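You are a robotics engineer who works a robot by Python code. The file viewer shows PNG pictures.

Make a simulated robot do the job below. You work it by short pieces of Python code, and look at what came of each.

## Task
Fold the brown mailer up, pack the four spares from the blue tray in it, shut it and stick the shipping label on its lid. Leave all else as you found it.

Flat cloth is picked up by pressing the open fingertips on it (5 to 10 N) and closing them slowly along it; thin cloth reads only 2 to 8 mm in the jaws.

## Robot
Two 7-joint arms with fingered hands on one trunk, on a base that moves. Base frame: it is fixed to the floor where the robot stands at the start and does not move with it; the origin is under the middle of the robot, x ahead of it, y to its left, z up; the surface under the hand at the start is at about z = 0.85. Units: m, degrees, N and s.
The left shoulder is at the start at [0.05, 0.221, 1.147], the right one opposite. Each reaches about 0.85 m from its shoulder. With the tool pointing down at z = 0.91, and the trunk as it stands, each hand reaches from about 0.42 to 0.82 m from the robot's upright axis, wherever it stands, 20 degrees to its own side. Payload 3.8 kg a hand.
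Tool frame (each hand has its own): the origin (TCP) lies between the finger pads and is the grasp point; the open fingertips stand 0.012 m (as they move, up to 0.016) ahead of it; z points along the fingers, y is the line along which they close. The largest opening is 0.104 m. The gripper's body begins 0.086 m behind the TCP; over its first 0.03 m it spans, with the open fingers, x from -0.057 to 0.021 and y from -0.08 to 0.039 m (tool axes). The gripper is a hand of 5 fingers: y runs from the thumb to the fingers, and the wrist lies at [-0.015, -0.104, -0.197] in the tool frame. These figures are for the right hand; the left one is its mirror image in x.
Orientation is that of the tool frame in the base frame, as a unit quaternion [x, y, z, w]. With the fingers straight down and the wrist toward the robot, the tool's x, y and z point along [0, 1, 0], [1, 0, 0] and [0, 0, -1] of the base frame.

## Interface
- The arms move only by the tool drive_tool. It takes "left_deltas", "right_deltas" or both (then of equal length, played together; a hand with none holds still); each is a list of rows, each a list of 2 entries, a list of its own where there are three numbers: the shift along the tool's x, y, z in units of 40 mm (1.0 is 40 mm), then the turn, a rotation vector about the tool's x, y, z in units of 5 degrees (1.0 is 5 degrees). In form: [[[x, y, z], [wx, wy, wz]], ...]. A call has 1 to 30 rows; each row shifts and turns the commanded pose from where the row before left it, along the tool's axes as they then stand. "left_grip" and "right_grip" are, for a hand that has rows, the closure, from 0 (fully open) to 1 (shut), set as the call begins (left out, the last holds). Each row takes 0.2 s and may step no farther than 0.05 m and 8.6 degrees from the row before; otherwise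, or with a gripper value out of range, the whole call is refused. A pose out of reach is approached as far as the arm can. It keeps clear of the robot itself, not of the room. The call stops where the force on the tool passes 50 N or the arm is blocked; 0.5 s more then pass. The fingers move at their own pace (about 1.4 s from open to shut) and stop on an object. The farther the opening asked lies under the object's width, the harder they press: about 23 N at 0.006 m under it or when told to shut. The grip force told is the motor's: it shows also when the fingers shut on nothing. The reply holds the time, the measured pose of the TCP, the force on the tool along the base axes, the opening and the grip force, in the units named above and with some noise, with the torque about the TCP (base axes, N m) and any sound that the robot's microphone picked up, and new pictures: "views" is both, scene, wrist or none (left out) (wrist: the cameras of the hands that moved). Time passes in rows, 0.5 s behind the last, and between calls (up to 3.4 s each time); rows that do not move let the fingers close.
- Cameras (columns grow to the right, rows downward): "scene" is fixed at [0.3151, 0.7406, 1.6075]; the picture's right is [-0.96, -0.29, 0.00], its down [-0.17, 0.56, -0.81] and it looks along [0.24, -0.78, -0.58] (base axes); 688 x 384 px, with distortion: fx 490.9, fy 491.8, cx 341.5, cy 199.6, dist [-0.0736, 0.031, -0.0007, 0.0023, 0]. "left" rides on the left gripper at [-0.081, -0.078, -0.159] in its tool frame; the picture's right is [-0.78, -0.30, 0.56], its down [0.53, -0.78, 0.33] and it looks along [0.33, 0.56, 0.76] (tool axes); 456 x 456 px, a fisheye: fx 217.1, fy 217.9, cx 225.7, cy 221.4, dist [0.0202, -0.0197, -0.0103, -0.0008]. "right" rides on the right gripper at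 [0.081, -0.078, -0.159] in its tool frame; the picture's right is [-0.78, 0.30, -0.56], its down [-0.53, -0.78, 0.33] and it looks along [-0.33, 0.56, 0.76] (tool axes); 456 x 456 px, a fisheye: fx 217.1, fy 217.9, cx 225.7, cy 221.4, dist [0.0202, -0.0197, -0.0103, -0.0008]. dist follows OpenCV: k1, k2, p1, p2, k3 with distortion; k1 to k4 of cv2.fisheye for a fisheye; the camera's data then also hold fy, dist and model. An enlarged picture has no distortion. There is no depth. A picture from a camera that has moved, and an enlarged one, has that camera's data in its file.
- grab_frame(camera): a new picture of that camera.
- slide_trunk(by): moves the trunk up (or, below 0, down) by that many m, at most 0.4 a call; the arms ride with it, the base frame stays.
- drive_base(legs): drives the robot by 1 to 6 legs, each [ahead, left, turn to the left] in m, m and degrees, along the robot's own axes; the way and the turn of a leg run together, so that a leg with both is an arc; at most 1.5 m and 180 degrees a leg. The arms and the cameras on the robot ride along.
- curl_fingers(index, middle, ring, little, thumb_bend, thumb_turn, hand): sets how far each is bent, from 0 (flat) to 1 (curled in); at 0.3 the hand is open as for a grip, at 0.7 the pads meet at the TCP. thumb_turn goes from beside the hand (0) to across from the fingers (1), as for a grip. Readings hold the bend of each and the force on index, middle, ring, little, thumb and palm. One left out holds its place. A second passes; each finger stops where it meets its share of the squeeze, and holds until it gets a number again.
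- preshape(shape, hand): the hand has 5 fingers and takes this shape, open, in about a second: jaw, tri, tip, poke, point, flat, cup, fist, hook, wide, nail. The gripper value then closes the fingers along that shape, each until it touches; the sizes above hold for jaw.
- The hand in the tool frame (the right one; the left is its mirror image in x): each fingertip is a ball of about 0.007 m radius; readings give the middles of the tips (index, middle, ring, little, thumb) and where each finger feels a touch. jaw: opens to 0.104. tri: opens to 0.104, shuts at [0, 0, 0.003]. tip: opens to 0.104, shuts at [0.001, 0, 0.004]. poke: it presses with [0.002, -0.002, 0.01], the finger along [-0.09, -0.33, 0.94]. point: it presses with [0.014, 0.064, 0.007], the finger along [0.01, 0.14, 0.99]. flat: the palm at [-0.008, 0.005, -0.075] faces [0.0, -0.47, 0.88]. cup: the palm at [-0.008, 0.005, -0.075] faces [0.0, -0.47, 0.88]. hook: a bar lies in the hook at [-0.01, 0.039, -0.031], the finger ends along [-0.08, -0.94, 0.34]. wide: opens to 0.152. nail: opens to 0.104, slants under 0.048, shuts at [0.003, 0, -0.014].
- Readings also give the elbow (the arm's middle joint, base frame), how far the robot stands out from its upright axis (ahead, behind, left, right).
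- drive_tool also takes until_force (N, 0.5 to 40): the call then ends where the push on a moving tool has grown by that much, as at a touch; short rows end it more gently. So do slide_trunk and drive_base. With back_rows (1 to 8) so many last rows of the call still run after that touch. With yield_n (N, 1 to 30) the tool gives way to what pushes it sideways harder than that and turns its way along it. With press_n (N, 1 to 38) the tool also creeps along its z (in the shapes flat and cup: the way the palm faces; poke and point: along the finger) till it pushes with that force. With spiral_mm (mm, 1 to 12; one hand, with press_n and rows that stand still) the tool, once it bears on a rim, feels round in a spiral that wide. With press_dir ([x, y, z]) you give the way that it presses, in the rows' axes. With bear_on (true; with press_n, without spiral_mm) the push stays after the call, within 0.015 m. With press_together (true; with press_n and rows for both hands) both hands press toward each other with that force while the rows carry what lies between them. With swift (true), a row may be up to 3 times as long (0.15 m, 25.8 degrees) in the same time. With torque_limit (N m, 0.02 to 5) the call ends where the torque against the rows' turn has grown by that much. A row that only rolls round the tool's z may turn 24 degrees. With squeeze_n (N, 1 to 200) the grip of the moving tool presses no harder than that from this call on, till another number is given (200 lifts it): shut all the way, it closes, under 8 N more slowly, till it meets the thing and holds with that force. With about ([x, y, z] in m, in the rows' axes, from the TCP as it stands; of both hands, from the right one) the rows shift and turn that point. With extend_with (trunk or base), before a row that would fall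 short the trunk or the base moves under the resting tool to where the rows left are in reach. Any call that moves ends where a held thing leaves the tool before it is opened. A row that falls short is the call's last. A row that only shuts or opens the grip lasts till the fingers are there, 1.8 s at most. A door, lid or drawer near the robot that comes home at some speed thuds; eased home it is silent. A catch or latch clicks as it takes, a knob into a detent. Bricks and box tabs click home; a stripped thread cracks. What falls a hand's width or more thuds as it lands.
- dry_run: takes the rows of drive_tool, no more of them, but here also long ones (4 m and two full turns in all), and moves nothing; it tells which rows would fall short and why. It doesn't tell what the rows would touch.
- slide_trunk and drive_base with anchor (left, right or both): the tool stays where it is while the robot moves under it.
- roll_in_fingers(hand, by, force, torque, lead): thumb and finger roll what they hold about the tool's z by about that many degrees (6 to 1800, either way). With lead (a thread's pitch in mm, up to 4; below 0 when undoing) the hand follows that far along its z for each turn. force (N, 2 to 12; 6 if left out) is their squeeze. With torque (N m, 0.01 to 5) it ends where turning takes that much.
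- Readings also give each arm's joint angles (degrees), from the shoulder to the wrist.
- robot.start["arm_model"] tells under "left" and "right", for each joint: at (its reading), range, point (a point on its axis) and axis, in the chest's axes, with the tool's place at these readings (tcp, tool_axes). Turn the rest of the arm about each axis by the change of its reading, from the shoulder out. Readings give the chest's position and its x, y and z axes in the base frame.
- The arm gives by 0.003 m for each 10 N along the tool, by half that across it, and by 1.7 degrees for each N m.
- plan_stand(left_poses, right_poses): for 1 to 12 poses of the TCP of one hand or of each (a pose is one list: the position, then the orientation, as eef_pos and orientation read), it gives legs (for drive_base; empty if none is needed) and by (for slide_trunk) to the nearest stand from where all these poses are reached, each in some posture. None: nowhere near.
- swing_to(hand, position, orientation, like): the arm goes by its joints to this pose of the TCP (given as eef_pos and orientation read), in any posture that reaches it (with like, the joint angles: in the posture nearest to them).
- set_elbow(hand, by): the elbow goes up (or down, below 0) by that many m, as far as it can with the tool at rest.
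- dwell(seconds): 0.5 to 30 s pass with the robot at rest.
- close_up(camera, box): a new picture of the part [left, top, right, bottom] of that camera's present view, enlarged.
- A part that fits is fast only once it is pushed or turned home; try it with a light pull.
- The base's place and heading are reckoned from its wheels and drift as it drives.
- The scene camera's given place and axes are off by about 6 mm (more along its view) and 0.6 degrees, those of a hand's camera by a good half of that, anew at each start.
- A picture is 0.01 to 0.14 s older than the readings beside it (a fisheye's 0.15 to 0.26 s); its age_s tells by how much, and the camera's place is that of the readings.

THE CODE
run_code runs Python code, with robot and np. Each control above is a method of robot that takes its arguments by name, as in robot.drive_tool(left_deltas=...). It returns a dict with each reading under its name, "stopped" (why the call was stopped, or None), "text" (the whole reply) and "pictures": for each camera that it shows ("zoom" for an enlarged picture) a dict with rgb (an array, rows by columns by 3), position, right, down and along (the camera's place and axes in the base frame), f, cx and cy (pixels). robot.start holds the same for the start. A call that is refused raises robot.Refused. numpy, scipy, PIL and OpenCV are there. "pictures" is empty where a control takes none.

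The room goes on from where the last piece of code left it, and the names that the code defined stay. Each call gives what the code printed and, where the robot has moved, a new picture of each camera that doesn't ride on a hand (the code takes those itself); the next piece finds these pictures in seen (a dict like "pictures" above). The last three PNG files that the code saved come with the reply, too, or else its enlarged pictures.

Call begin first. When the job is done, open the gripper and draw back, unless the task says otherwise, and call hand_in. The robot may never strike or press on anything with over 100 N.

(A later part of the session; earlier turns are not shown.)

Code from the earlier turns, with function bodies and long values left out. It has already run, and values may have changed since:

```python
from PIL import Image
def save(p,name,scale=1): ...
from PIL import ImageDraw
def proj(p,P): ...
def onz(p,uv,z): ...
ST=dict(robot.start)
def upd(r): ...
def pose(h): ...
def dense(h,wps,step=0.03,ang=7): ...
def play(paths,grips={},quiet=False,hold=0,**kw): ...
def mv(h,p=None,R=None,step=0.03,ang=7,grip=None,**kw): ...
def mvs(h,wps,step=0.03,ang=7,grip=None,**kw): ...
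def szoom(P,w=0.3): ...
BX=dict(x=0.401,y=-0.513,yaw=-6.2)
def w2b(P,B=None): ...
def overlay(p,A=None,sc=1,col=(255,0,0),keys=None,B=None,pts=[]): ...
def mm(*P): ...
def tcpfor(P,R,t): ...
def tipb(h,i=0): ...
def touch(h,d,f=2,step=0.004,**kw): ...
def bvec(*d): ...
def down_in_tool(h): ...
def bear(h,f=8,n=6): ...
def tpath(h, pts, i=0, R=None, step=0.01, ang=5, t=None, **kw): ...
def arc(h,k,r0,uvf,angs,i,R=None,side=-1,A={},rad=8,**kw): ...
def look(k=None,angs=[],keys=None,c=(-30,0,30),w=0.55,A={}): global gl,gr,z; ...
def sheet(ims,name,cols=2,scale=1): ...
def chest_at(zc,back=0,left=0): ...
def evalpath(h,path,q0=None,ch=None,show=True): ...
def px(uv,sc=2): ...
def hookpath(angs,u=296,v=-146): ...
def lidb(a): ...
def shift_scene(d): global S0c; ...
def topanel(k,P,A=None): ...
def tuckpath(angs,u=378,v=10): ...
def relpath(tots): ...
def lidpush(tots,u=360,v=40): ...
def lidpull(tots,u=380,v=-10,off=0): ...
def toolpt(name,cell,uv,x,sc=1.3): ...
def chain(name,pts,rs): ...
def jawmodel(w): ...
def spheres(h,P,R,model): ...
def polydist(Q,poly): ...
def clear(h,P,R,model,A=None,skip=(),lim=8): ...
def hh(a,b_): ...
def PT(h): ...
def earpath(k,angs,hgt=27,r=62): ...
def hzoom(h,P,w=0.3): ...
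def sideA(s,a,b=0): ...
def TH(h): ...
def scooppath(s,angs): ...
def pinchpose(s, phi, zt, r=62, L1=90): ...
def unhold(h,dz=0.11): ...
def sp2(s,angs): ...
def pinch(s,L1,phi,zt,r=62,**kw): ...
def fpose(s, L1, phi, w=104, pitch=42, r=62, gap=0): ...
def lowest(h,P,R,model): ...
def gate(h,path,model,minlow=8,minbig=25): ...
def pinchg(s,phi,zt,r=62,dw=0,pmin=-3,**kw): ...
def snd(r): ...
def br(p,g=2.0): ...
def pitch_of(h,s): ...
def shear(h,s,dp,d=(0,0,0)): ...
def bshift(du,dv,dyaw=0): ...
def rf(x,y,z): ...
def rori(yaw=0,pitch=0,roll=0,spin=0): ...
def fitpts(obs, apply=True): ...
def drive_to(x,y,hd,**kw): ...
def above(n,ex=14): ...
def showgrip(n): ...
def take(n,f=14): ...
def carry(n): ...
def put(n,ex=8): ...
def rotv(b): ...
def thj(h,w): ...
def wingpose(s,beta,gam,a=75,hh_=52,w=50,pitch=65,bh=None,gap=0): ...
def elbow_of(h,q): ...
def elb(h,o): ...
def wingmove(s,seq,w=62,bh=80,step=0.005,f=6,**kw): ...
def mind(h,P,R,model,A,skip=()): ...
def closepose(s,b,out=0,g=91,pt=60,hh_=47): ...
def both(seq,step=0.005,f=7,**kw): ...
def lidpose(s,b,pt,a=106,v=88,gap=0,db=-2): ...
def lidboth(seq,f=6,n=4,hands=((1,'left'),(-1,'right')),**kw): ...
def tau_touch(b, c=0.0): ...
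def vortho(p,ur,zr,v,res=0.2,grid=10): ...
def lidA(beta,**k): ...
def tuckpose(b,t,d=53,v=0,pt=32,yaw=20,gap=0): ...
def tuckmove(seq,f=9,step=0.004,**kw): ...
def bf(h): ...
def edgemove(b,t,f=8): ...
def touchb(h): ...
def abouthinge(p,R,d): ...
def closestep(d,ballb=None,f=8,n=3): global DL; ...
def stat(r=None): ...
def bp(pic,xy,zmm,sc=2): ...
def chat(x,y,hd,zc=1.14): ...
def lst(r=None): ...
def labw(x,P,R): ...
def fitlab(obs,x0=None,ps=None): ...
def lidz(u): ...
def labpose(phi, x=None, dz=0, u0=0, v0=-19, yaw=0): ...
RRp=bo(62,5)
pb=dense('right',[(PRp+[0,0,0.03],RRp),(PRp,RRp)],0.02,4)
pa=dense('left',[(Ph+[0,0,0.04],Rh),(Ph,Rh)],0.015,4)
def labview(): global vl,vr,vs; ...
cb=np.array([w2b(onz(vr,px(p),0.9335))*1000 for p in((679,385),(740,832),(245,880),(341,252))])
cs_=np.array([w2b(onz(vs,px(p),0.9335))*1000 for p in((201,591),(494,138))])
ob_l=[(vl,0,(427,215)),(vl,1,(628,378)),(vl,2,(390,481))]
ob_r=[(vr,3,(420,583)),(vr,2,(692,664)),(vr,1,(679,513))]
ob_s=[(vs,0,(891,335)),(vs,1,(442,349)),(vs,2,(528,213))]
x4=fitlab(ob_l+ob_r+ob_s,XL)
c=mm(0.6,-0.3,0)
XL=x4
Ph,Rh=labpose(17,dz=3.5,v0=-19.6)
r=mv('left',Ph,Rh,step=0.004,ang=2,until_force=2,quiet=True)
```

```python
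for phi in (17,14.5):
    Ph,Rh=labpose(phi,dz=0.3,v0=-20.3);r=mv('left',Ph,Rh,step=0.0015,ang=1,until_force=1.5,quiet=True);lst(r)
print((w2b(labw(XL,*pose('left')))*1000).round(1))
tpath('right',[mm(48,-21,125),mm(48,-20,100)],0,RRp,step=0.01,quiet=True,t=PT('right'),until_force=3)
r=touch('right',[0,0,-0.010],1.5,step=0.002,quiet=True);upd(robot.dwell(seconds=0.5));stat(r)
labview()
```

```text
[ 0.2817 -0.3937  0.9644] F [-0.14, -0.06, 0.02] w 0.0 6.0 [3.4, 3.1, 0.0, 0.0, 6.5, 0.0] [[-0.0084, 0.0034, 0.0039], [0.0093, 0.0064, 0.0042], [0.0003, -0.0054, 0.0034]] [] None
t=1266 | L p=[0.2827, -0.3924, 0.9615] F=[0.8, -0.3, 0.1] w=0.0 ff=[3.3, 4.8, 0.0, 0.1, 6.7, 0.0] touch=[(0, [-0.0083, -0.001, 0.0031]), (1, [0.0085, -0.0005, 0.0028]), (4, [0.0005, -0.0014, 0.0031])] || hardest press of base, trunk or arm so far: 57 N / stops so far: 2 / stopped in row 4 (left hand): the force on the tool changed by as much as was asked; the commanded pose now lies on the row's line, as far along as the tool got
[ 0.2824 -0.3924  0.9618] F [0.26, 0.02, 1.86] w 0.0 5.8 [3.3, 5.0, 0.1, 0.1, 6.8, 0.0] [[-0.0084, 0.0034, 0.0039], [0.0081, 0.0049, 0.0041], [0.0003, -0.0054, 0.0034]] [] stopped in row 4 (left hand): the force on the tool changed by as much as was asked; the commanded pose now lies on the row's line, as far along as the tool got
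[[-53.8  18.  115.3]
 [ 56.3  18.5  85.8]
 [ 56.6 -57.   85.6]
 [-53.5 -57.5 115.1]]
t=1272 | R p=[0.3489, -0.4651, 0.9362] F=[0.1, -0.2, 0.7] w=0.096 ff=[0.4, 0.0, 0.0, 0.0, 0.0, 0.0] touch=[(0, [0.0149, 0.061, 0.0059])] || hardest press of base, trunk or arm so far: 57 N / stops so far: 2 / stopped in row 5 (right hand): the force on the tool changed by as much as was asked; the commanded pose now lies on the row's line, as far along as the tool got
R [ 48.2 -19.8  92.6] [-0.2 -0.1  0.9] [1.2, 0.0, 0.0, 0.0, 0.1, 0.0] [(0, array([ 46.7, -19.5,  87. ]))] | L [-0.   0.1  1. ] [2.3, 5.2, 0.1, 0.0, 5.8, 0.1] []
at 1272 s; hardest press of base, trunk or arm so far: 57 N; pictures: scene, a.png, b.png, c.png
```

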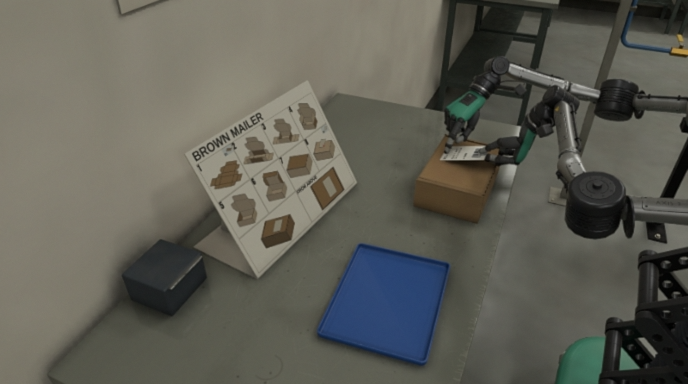

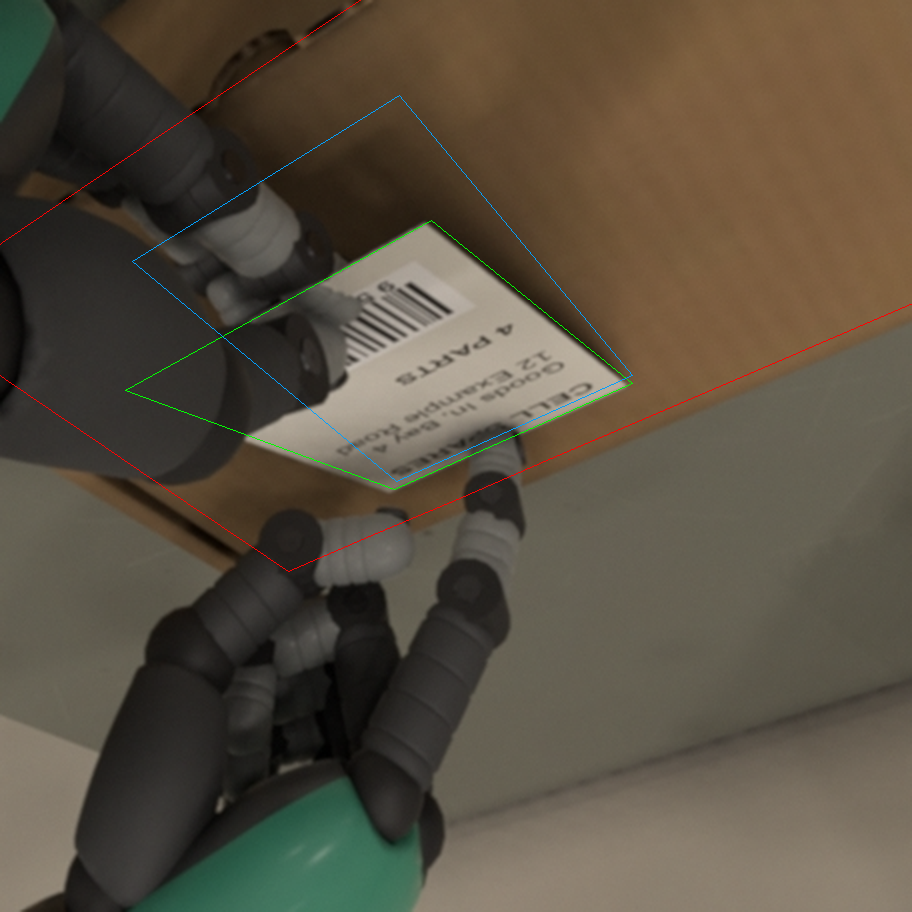

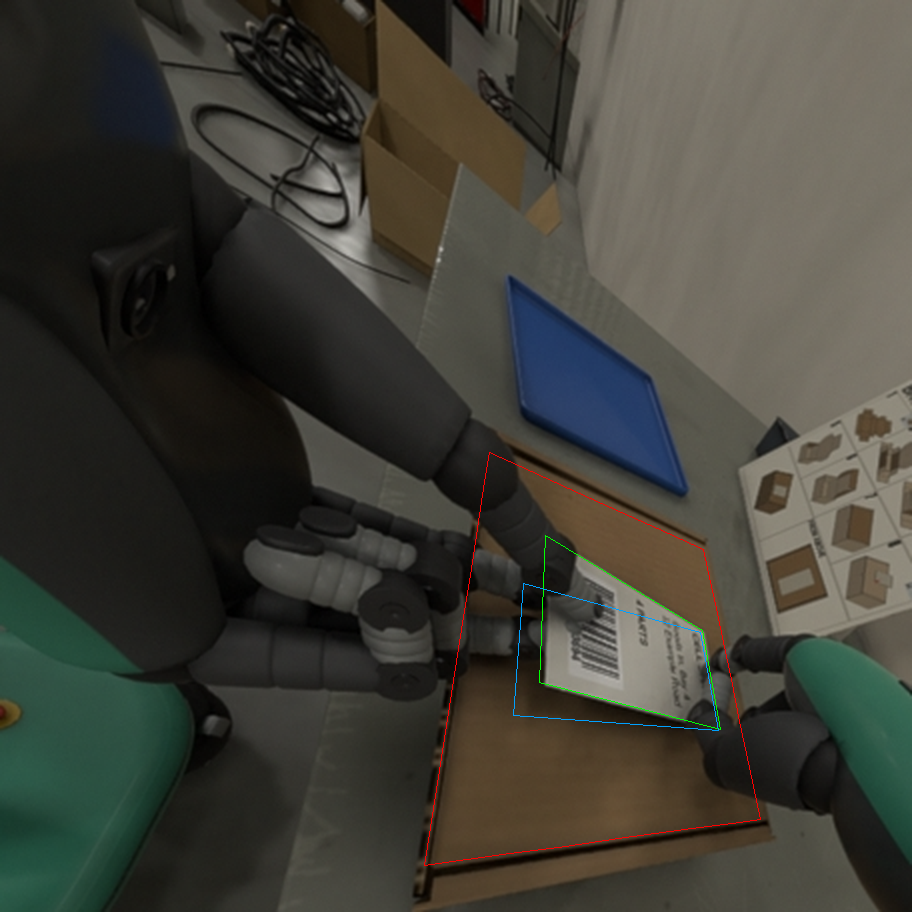

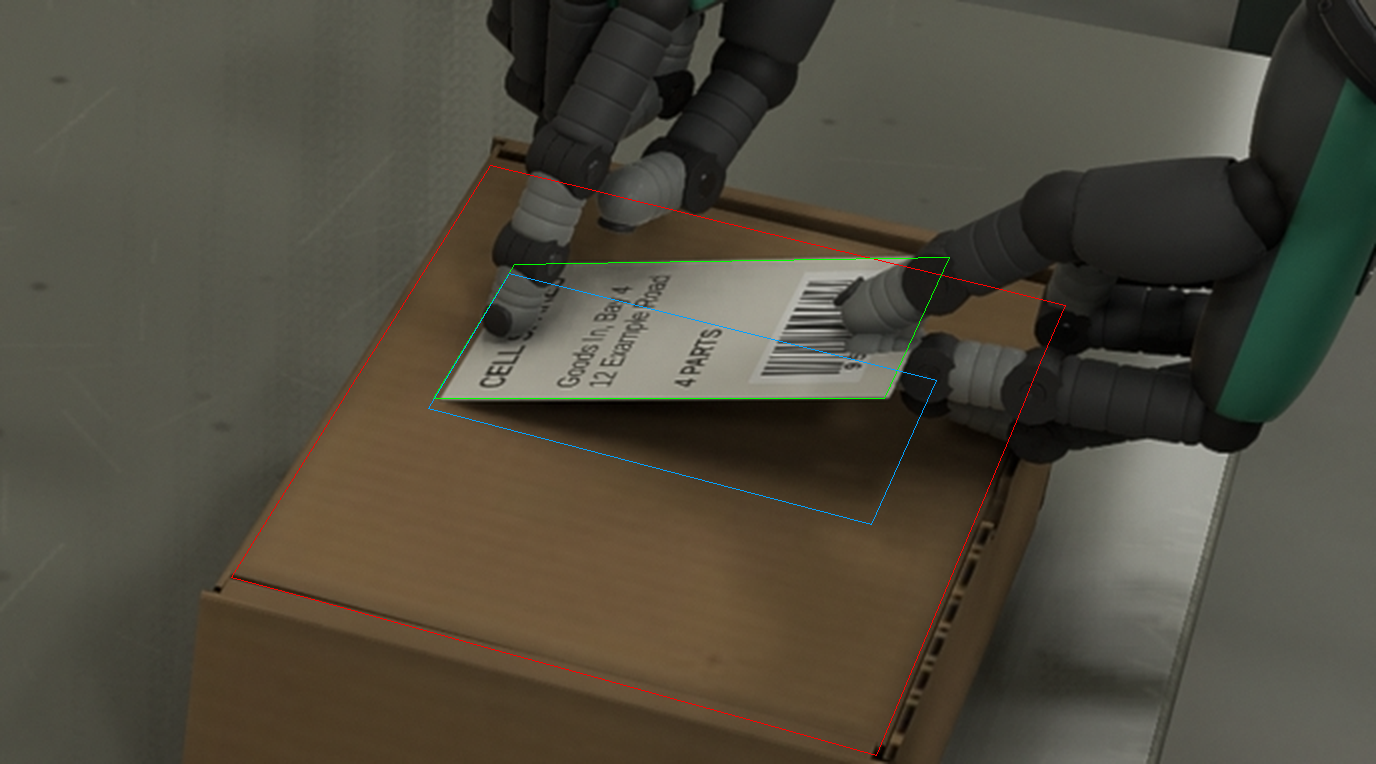

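```python
p,R=pose('left');mv('left',p+[0,0,0.0015],R,step=0.0015,quiet=True)
bear('right',2.5,5);stat()
r=upd(robot.curl_fingers(thumb_bend=0.55,hand='left'));lst(r);stat()
labview();im1=Image.open('c.png').copy()
p,R=pose('left')
r=mv('left',p+bvec(-9,0,1),R,step=0.002,quiet=True,until_force=3);lst(r);stat()
im2=szoom(mm(0,-10,90),0.36);save(im2,'a.png',2);save(hzoom('right',mm(0,-20,90),0.2),'b.png',2)
```

```text
t=1274 | R p=[0.3482, -0.4666, 0.9361] F=[0.8, 0.0, 1.8] w=0.096 ff=[1.9, 0.1, 0.0, 0.0, 0.1, 0.0] touch=[(0, [0.0149, 0.062, 0.005])] || hardest press of base, trunk or arm so far: 57 N / stops so far: 2
R [ 47.5 -19.9  91.6] [ 0.1 -0.3  1.6] [1.9, 0.1, 0.0, 0.0, 0.1, 0.0] [(0, array([ 46.4, -19.9,  86.6]))] | L [-0.   0.1 -0.1] [2.2, 3.2, 0.0, 0.1, 5.3, 0.1] 
[ 0.2814 -0.3932  0.9631] F [0.04, -0.02, 0.02] w 0.0178 0.0 [0.1, 0.1, 0.0, 0.0, 0.1, 0.1] [[-0.0081, 0.0038, 0.0039], [0.009, 0.0063, 0.0037], [0.002, -0.0267, 0.0043]] [] None
R [ 48.3 -19.7  92.3] [ 0.5 -0.6  2.7] [2.2, 0.1, 0.1, 0.0, 0.1, 0.0] [(0, array([ 47. , -19. ,  87.3]))] | L [ 0. -0.  0.] [0.1, 0.1, 0.0, 0.0, 0.1, 0.1] 
[ 0.2722 -0.3925  0.9647] F [-0.09, -0.36, 0.15] w 0.0174 0.2 [0.2, 0.1, 0.1, 0.0, 0.0, 0.1] [[-0.0081, 0.0038, 0.0039], [0.009, 0.0063, 0.0037], [0.002, -0.0267, 0.0043]] [] None
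R [ 46.7 -19.9  90.7] [0.2 0.7 2. ] [2.1, 0.1, 0.1, 0.0, 0.0, 0.1] [(0, array([ 45.7, -20.6,  86.5]))] | L [-0.  -0.4  0.2] [0.2, 0.1, 0.1, 0.0, 0.0, 0.1]
at 1278 s; hardest press of base, trunk or arm so far: 57 N; pictures: scene, c.png, a.png, b.png
```

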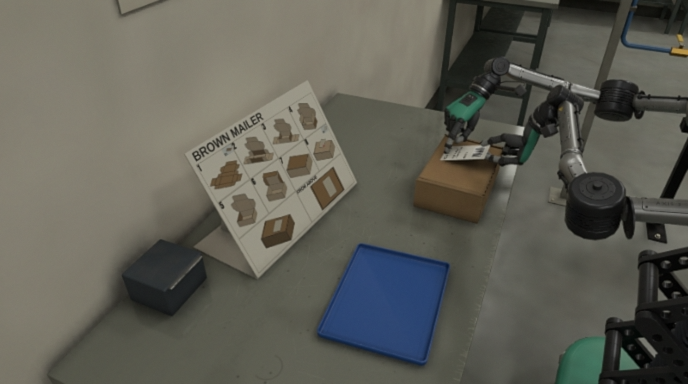

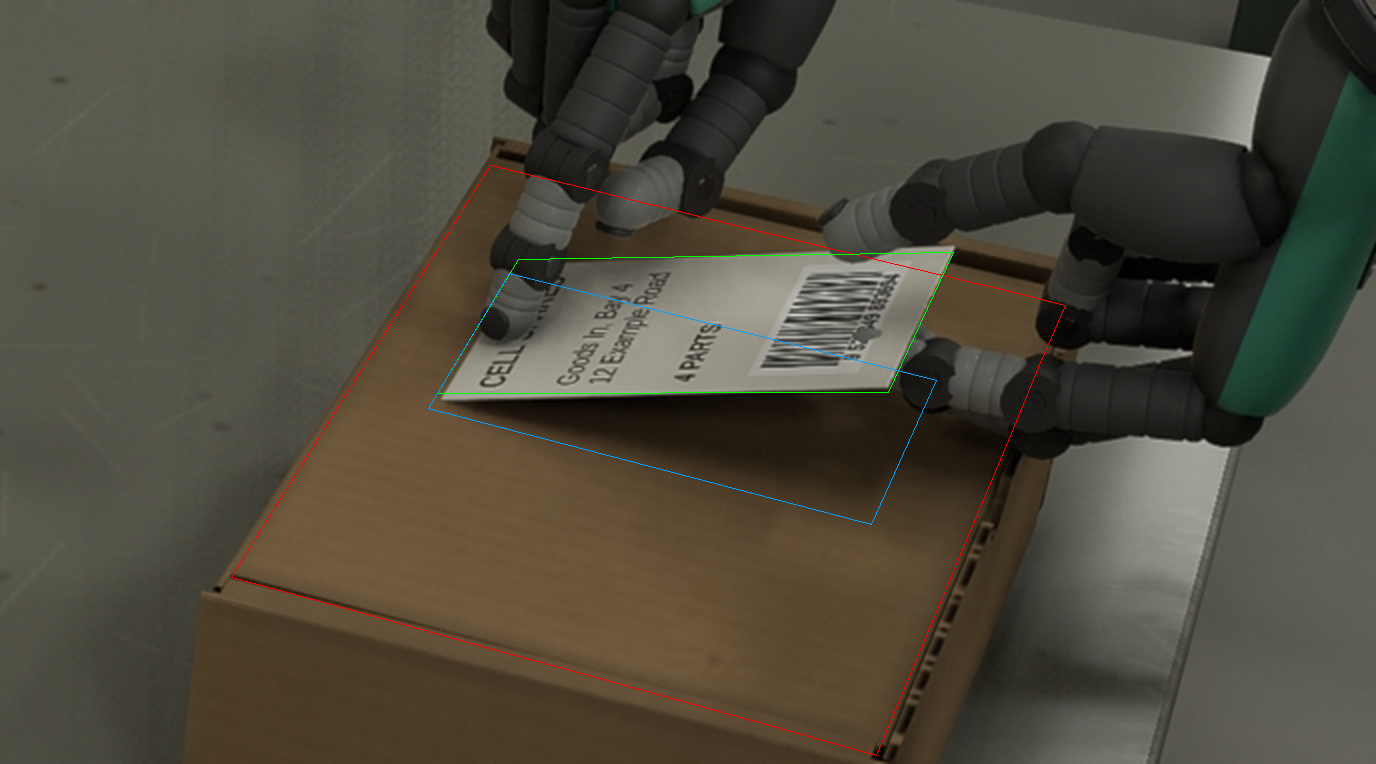

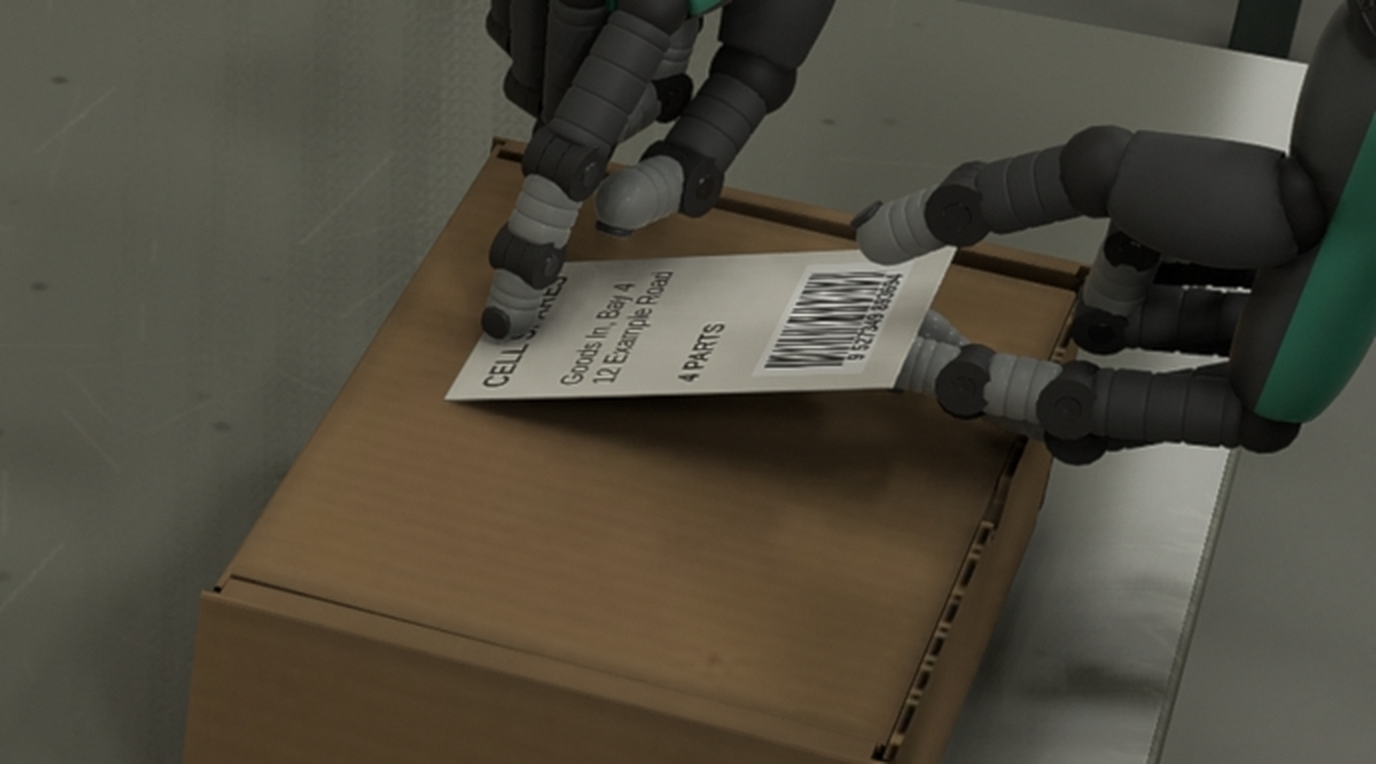

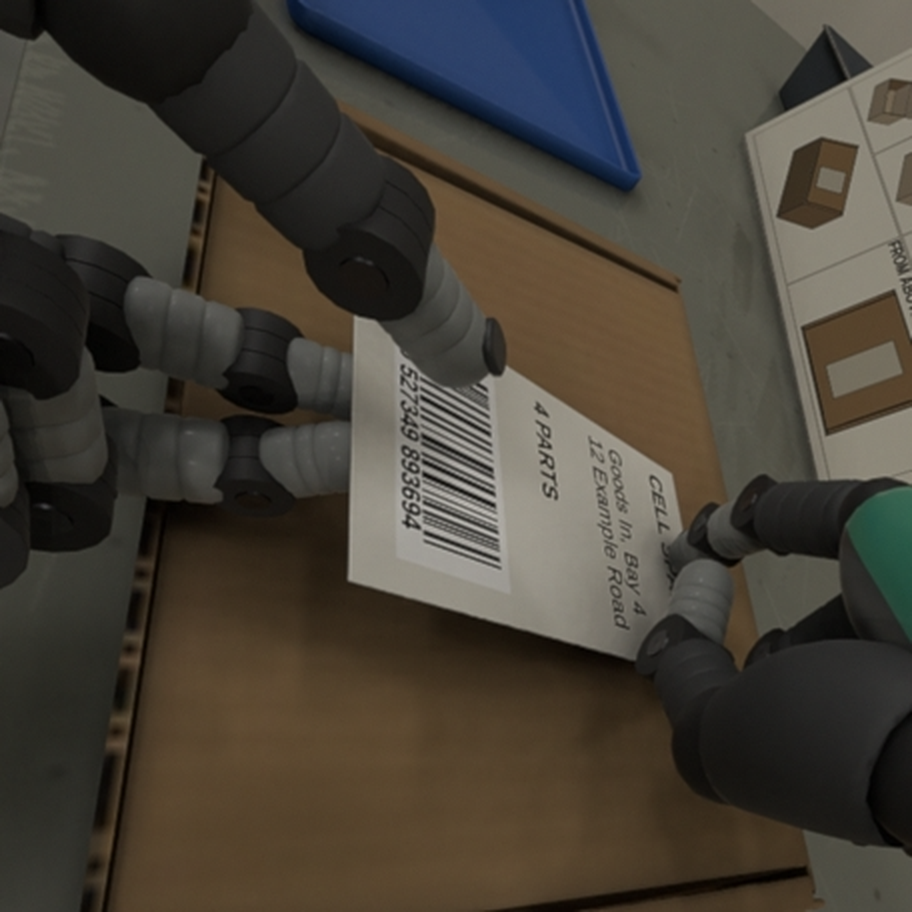

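```python
p,R=pose('left')
r=mvs('left',[(p+bvec(-3,0,-2),R),(p+bvec(-14,0,-3),R),(p+bvec(-28,0,0),R)],step=0.002,quiet=True,until_force=2);lst(r);stat(r)
def labview2(wl=0.2):
    global vl,vr,vs
    vl=hzoom('left',mm(0,-19,82),wl);vr=hzoom('right',mm(0,-19,82),0.22);vs=szoom(mm(0,-10,90),0.36)
    tgt=np.array([mm(u,v-19.6,lidz(u)) for u,v in((-57,37.7),(57,37.7),(57,-37.7),(-57,-37.7))])
    for p,n in((vl,'a.png'),(vr,'b.png'),(vs,'c.png')):
        im=overlay(p,lidA(-1.5,tuck=92),sc=2,keys=['lid']);d=ImageDraw.Draw(im)
        uv=(proj(p,tgt)+.5)*2-.5;d.line([tuple(x) for x in uv]+[tuple(uv[0])],fill=(0,160,255));im.save(n)
labview2()
```

```text
[ 0.2447 -0.3865  0.9648] F [-0.19, 0.08, 0.02] w 0.0187 0.0 [0.0, 0.1, 0.1, 0.0, 0.0, 0.1] [[-0.0081, 0.0038, 0.0039], [0.009, 0.0063, 0.0037], [0.002, -0.0276, 0.0042]] [] None
R [ 47.7 -19.7  90.5] [0.6 0.6 2.1] [2.3, 0.1, 0.1, 0.0, 0.0, 0.0] [(0, array([ 47.4, -19.8,  84.8]))] | L [-0.2  0.1  0. ] [0.0, 0.1, 0.1, 0.0, 0.0, 0.1] []
at 1282 s; hardest press of base, trunk or arm so far: 57 N; pictures: scene, a.png, b.png, c.png
```

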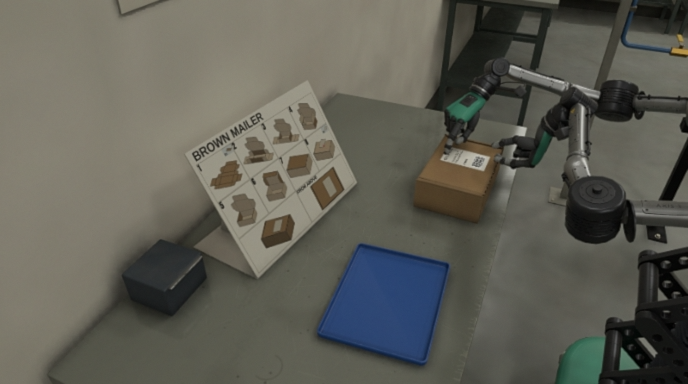

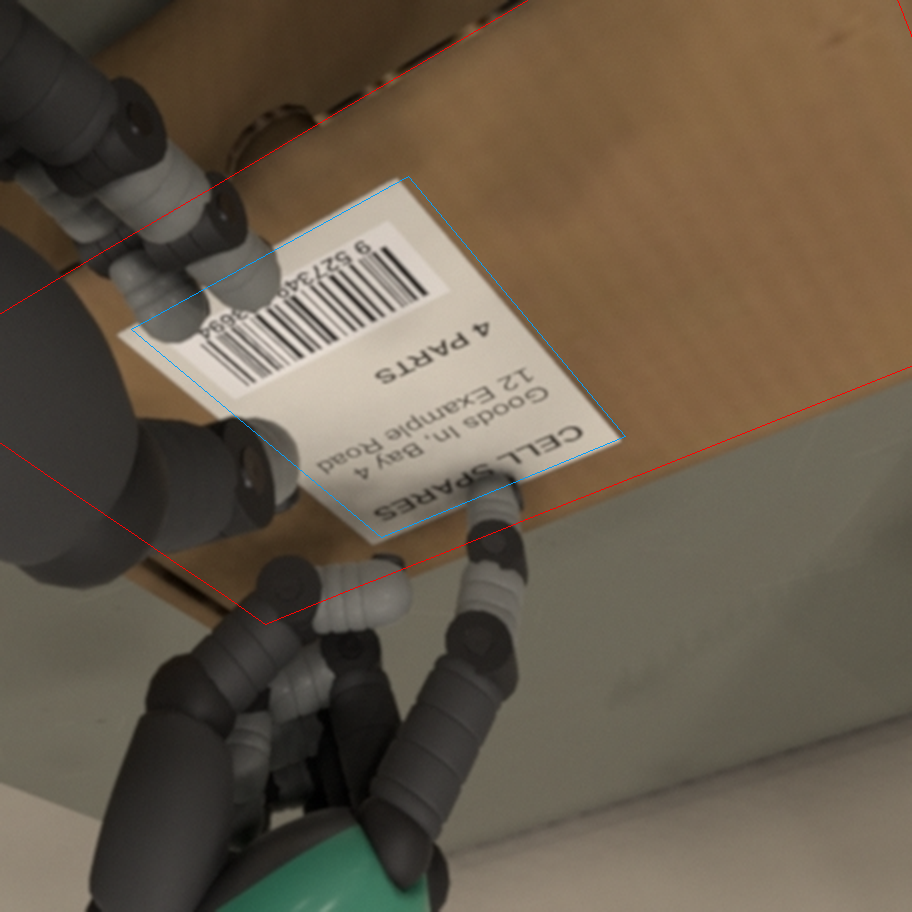

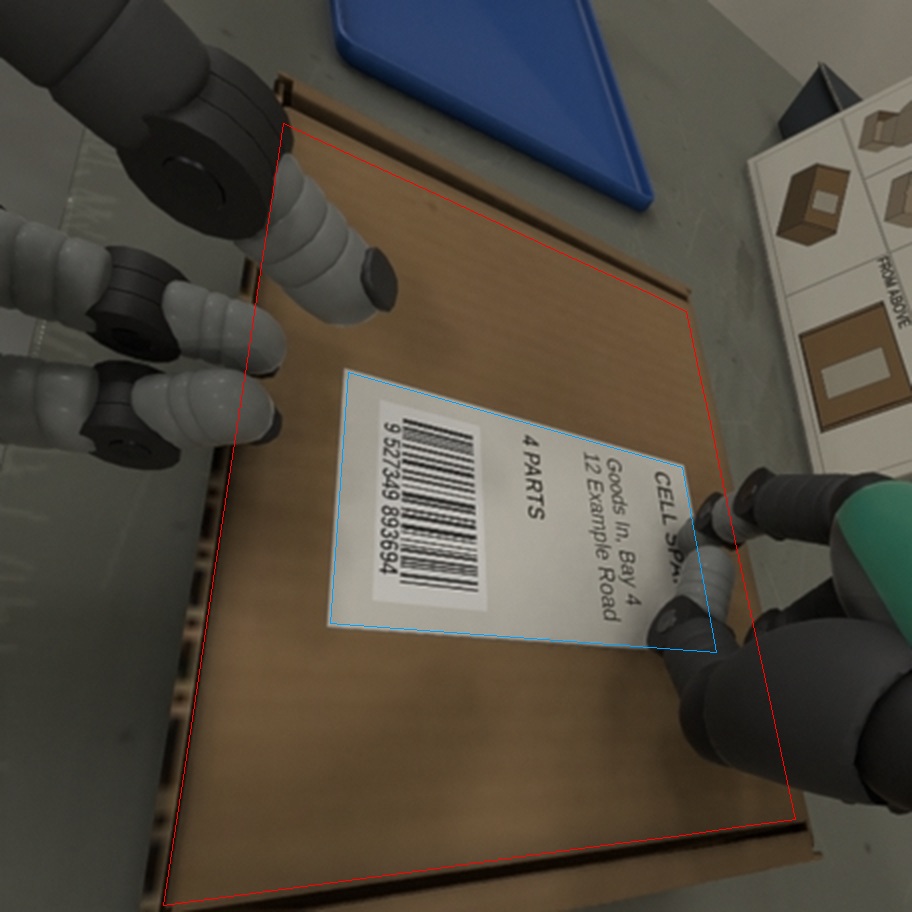

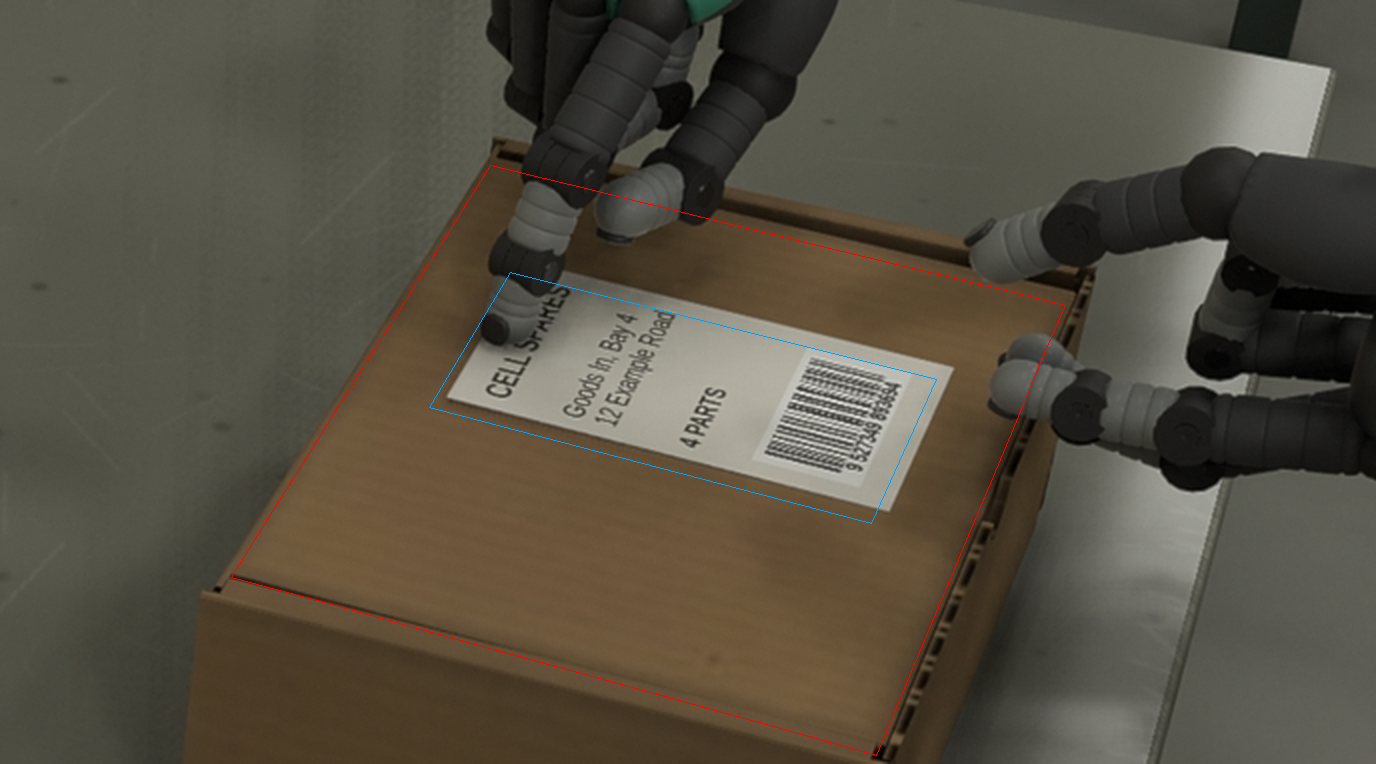

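```python
p,R=pose('left')
w=[(p+bvec(-10,10,30),R),(mm(-60,150,200),rori(-5,72,0,180))]
pa=dense('left',w,0.02,4);evalpath('left',pa);print([hh(('left',A_,B_,'trishut'),('right',*pose('right'),'point')) for A_,B_ in pa[::3]])
play({'left':pa},quiet=True)
r=bear('right',6,10);stat(r)
def pressat(u,v,f=6,R=None,zmin=None,hold=0.8):
    R=R or RRp;t=tipb('right')
    zmin=lidz(u)+7-3.5 if zmin is None else zmin
    tpath('right',[mm(t[0],t[1],99),mm(u,v,99),mm(u,v,lidz(u)+10.5)],0,R,step=0.008,quiet=True,t=PT('right'))
    p,Q=pose('right');r=play({'right':dense('right',[(tcpfor(mm(u,v,zmin),R,PT('right')),R)],0.0012,3)},until_force=f,quiet=True) 
    r2=upd(robot.dwell(seconds=hold));print((u,v),tipb('right'),bf('right'),ST['right_finger forces'][0],snd(r),snd(r2))
pressat(0,-20,6)
labview2()
```

```text
maxerr 0.000 minmargin 17 first [ 87.  16. -76. 101.  49. -96. -99.] last [  88.   46.  -65.  115.   60.  -90. -123.] err 
['lit2/camE 81', 'lit2/camE 97', 'lit2/camE 139', 'midE/idx1 183']
t=1287 | R p=[0.3484, -0.4653, 0.9328] F=[0.5, -1.0, 4.8] w=0.0961 ff=[4.9, 0.0, 0.0, 0.1, 0.0, 0.0] touch=[(0, [0.0145, 0.0636, 0.0043])] || hardest press of base, trunk or arm so far: 57 N / stops so far: 2
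R [ 47.7 -19.3  89.7] [-0.5 -0.5  4.9] [4.9, 0.0, 0.0, 0.1, 0.0, 0.0] [(0, array([ 47.6, -17.5,  84.6]))] | L [-0.  -0.1  0.1] [0.0, 0.0, 0.0, 0.1, 0.0, 0.0] []
(0, -20) [ -1.1 -20.2  87.4] [ 0.2 -1.5  4.2] 4.3 [] []
at 1292 s; hardest press of base, trunk or arm so far: 57 N; pictures: scene, a.png, b.png, c.png
```

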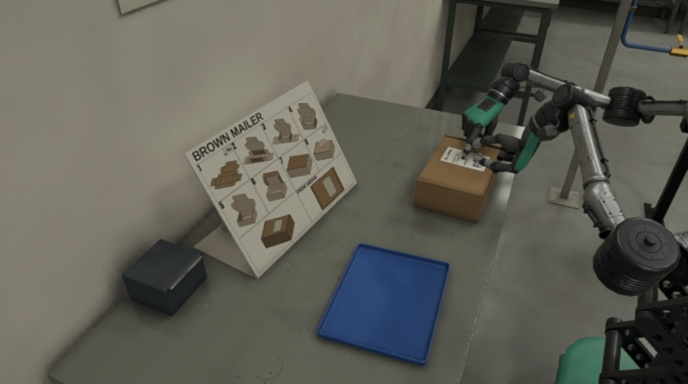

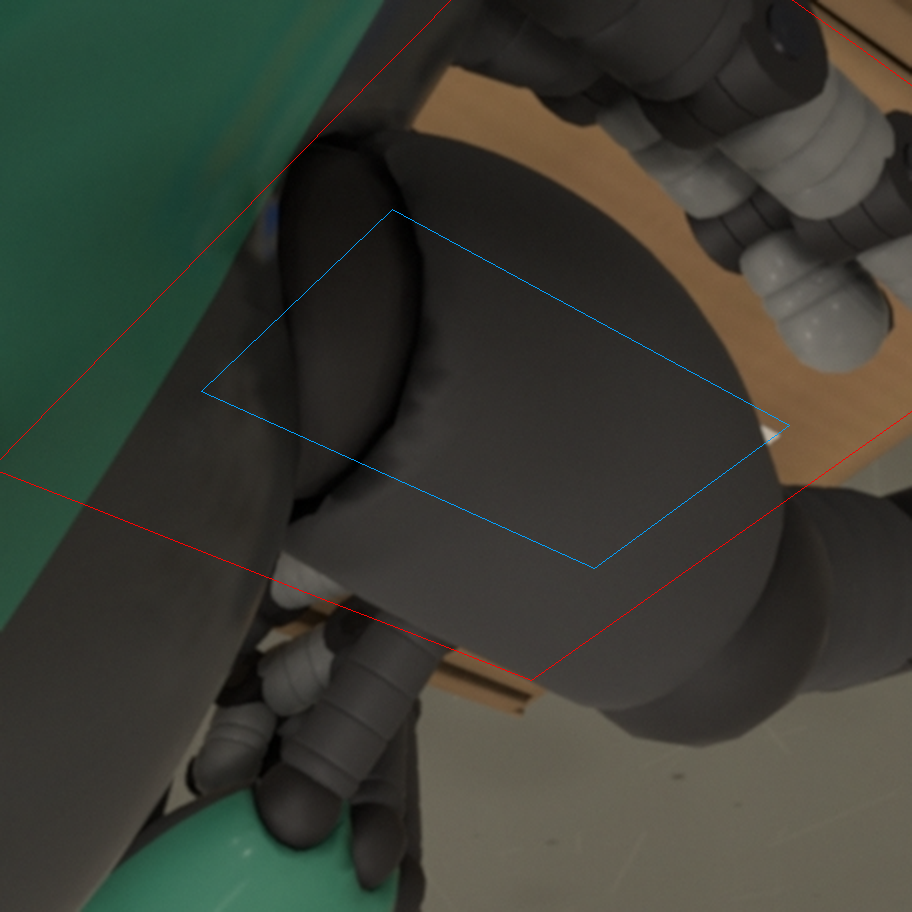

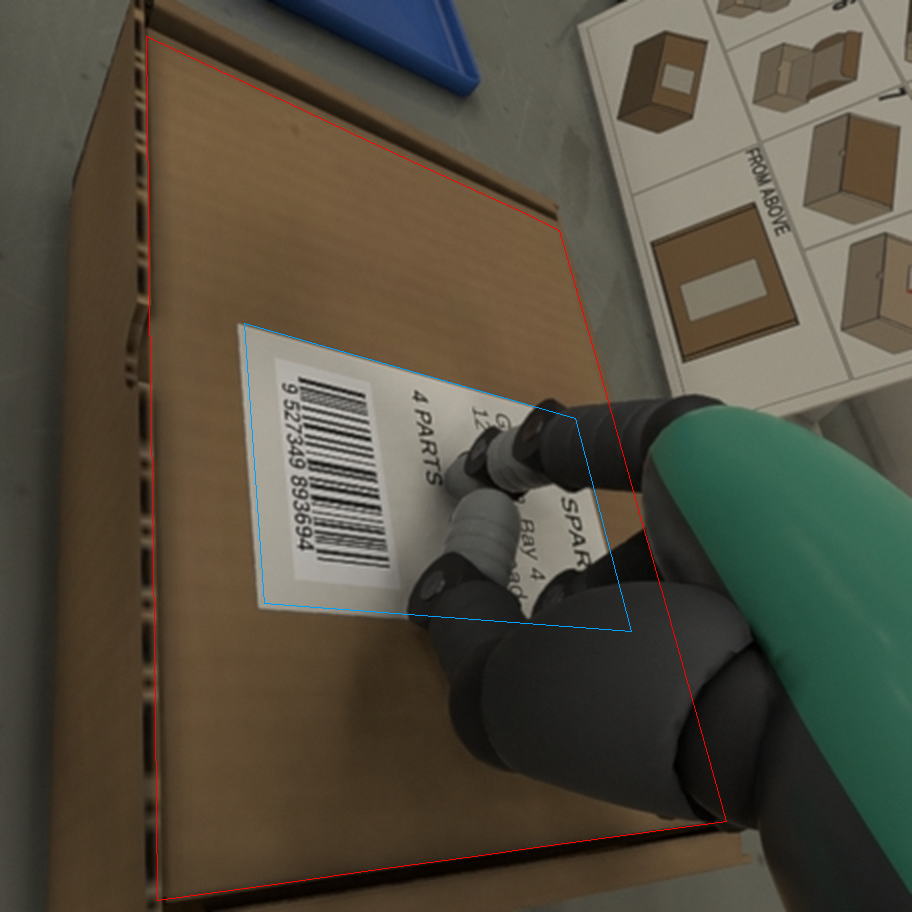

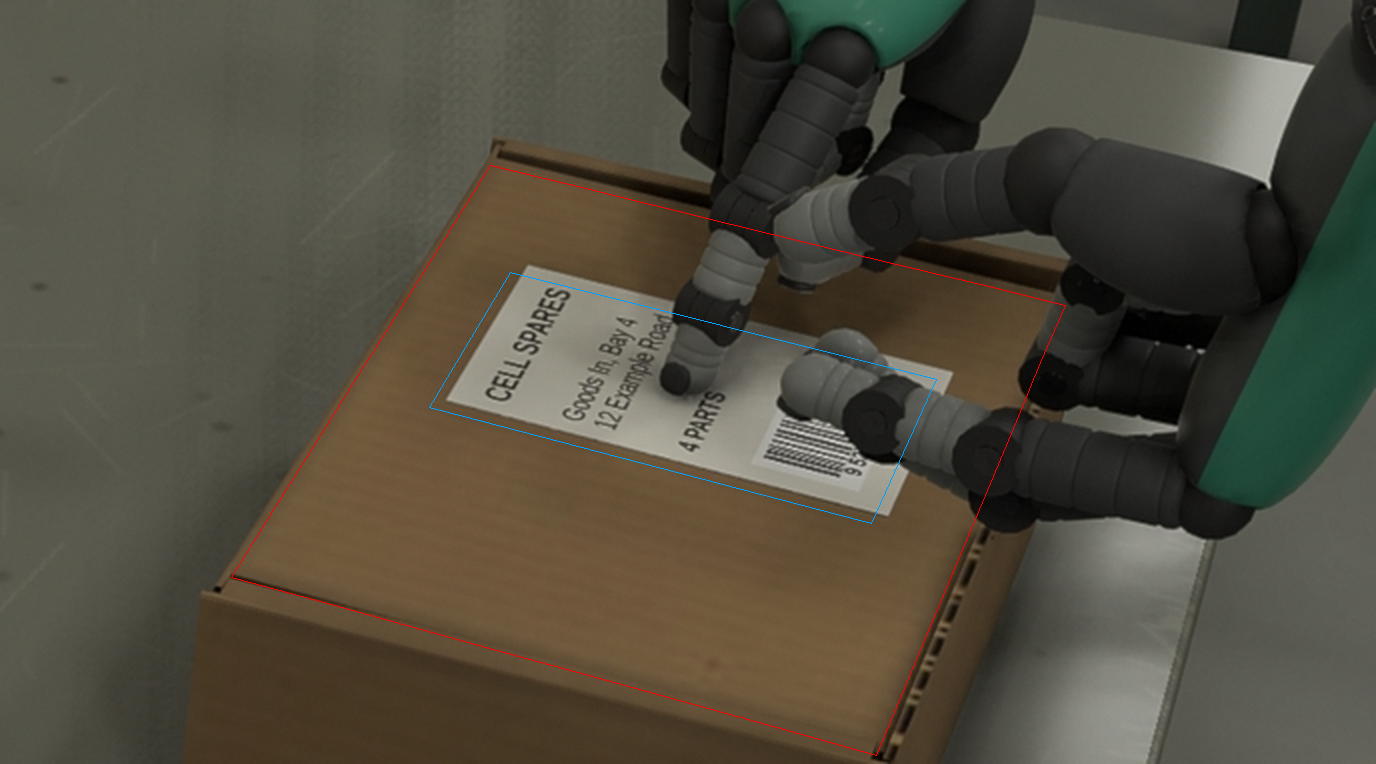

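```python
def firm(f=10,n=8):
    r=play({'right':[]},hold=n,press_n=f,press_dir=down_in_tool('right'),quiet=True)
    print('   firm',tipb('right'),bf('right'),ST['right_finger forces'][0],snd(r),r['stopped']);return r
firm(10,12)
for u,v in((45,6),(45,-47),(0,-47),(0,6)):
    pressat(u,v,5,hold=0.5);firm(9,8)
labview2()
```

```text
firm [  0.2 -18.9  86.5] [-0.3 -2.1  8.8] 10.3 [] None
(45, 6) [44.6  7.  87.2] [-2.4 -3.1  7.8] 7.7 [] []
   firm [45.4  7.2 88.5] [-2.  -2.8  8.4] 8.5 [] None
(45, -47) [ 45.4 -47.4  88.1] [-0.   0.7  3.3] 3.4 [] []
   firm [ 45.3 -45.7  87.4] [-0.2 -0.2  7.3] 8.7 [] None
(0, -47) [ -0.2 -47.3  88.1] [-1.3 -0.8  6.2] 6.2 [] []
   firm [ -0.1 -48.5  87. ] [-2.3 -0.9  7.6] 8.9 [] None
(0, 6) [ 0.6  7.1 87.8] [ 0.5 -0.9  5.8] 6.1 [] []
   firm [ 0.9  7.3 87.2] [ 0.4 -1.3  7.8] 8.5 [] None
at 1317 s; hardest press of base, trunk or arm so far: 57 N; pictures: scene, a.png, b.png, c.png
```

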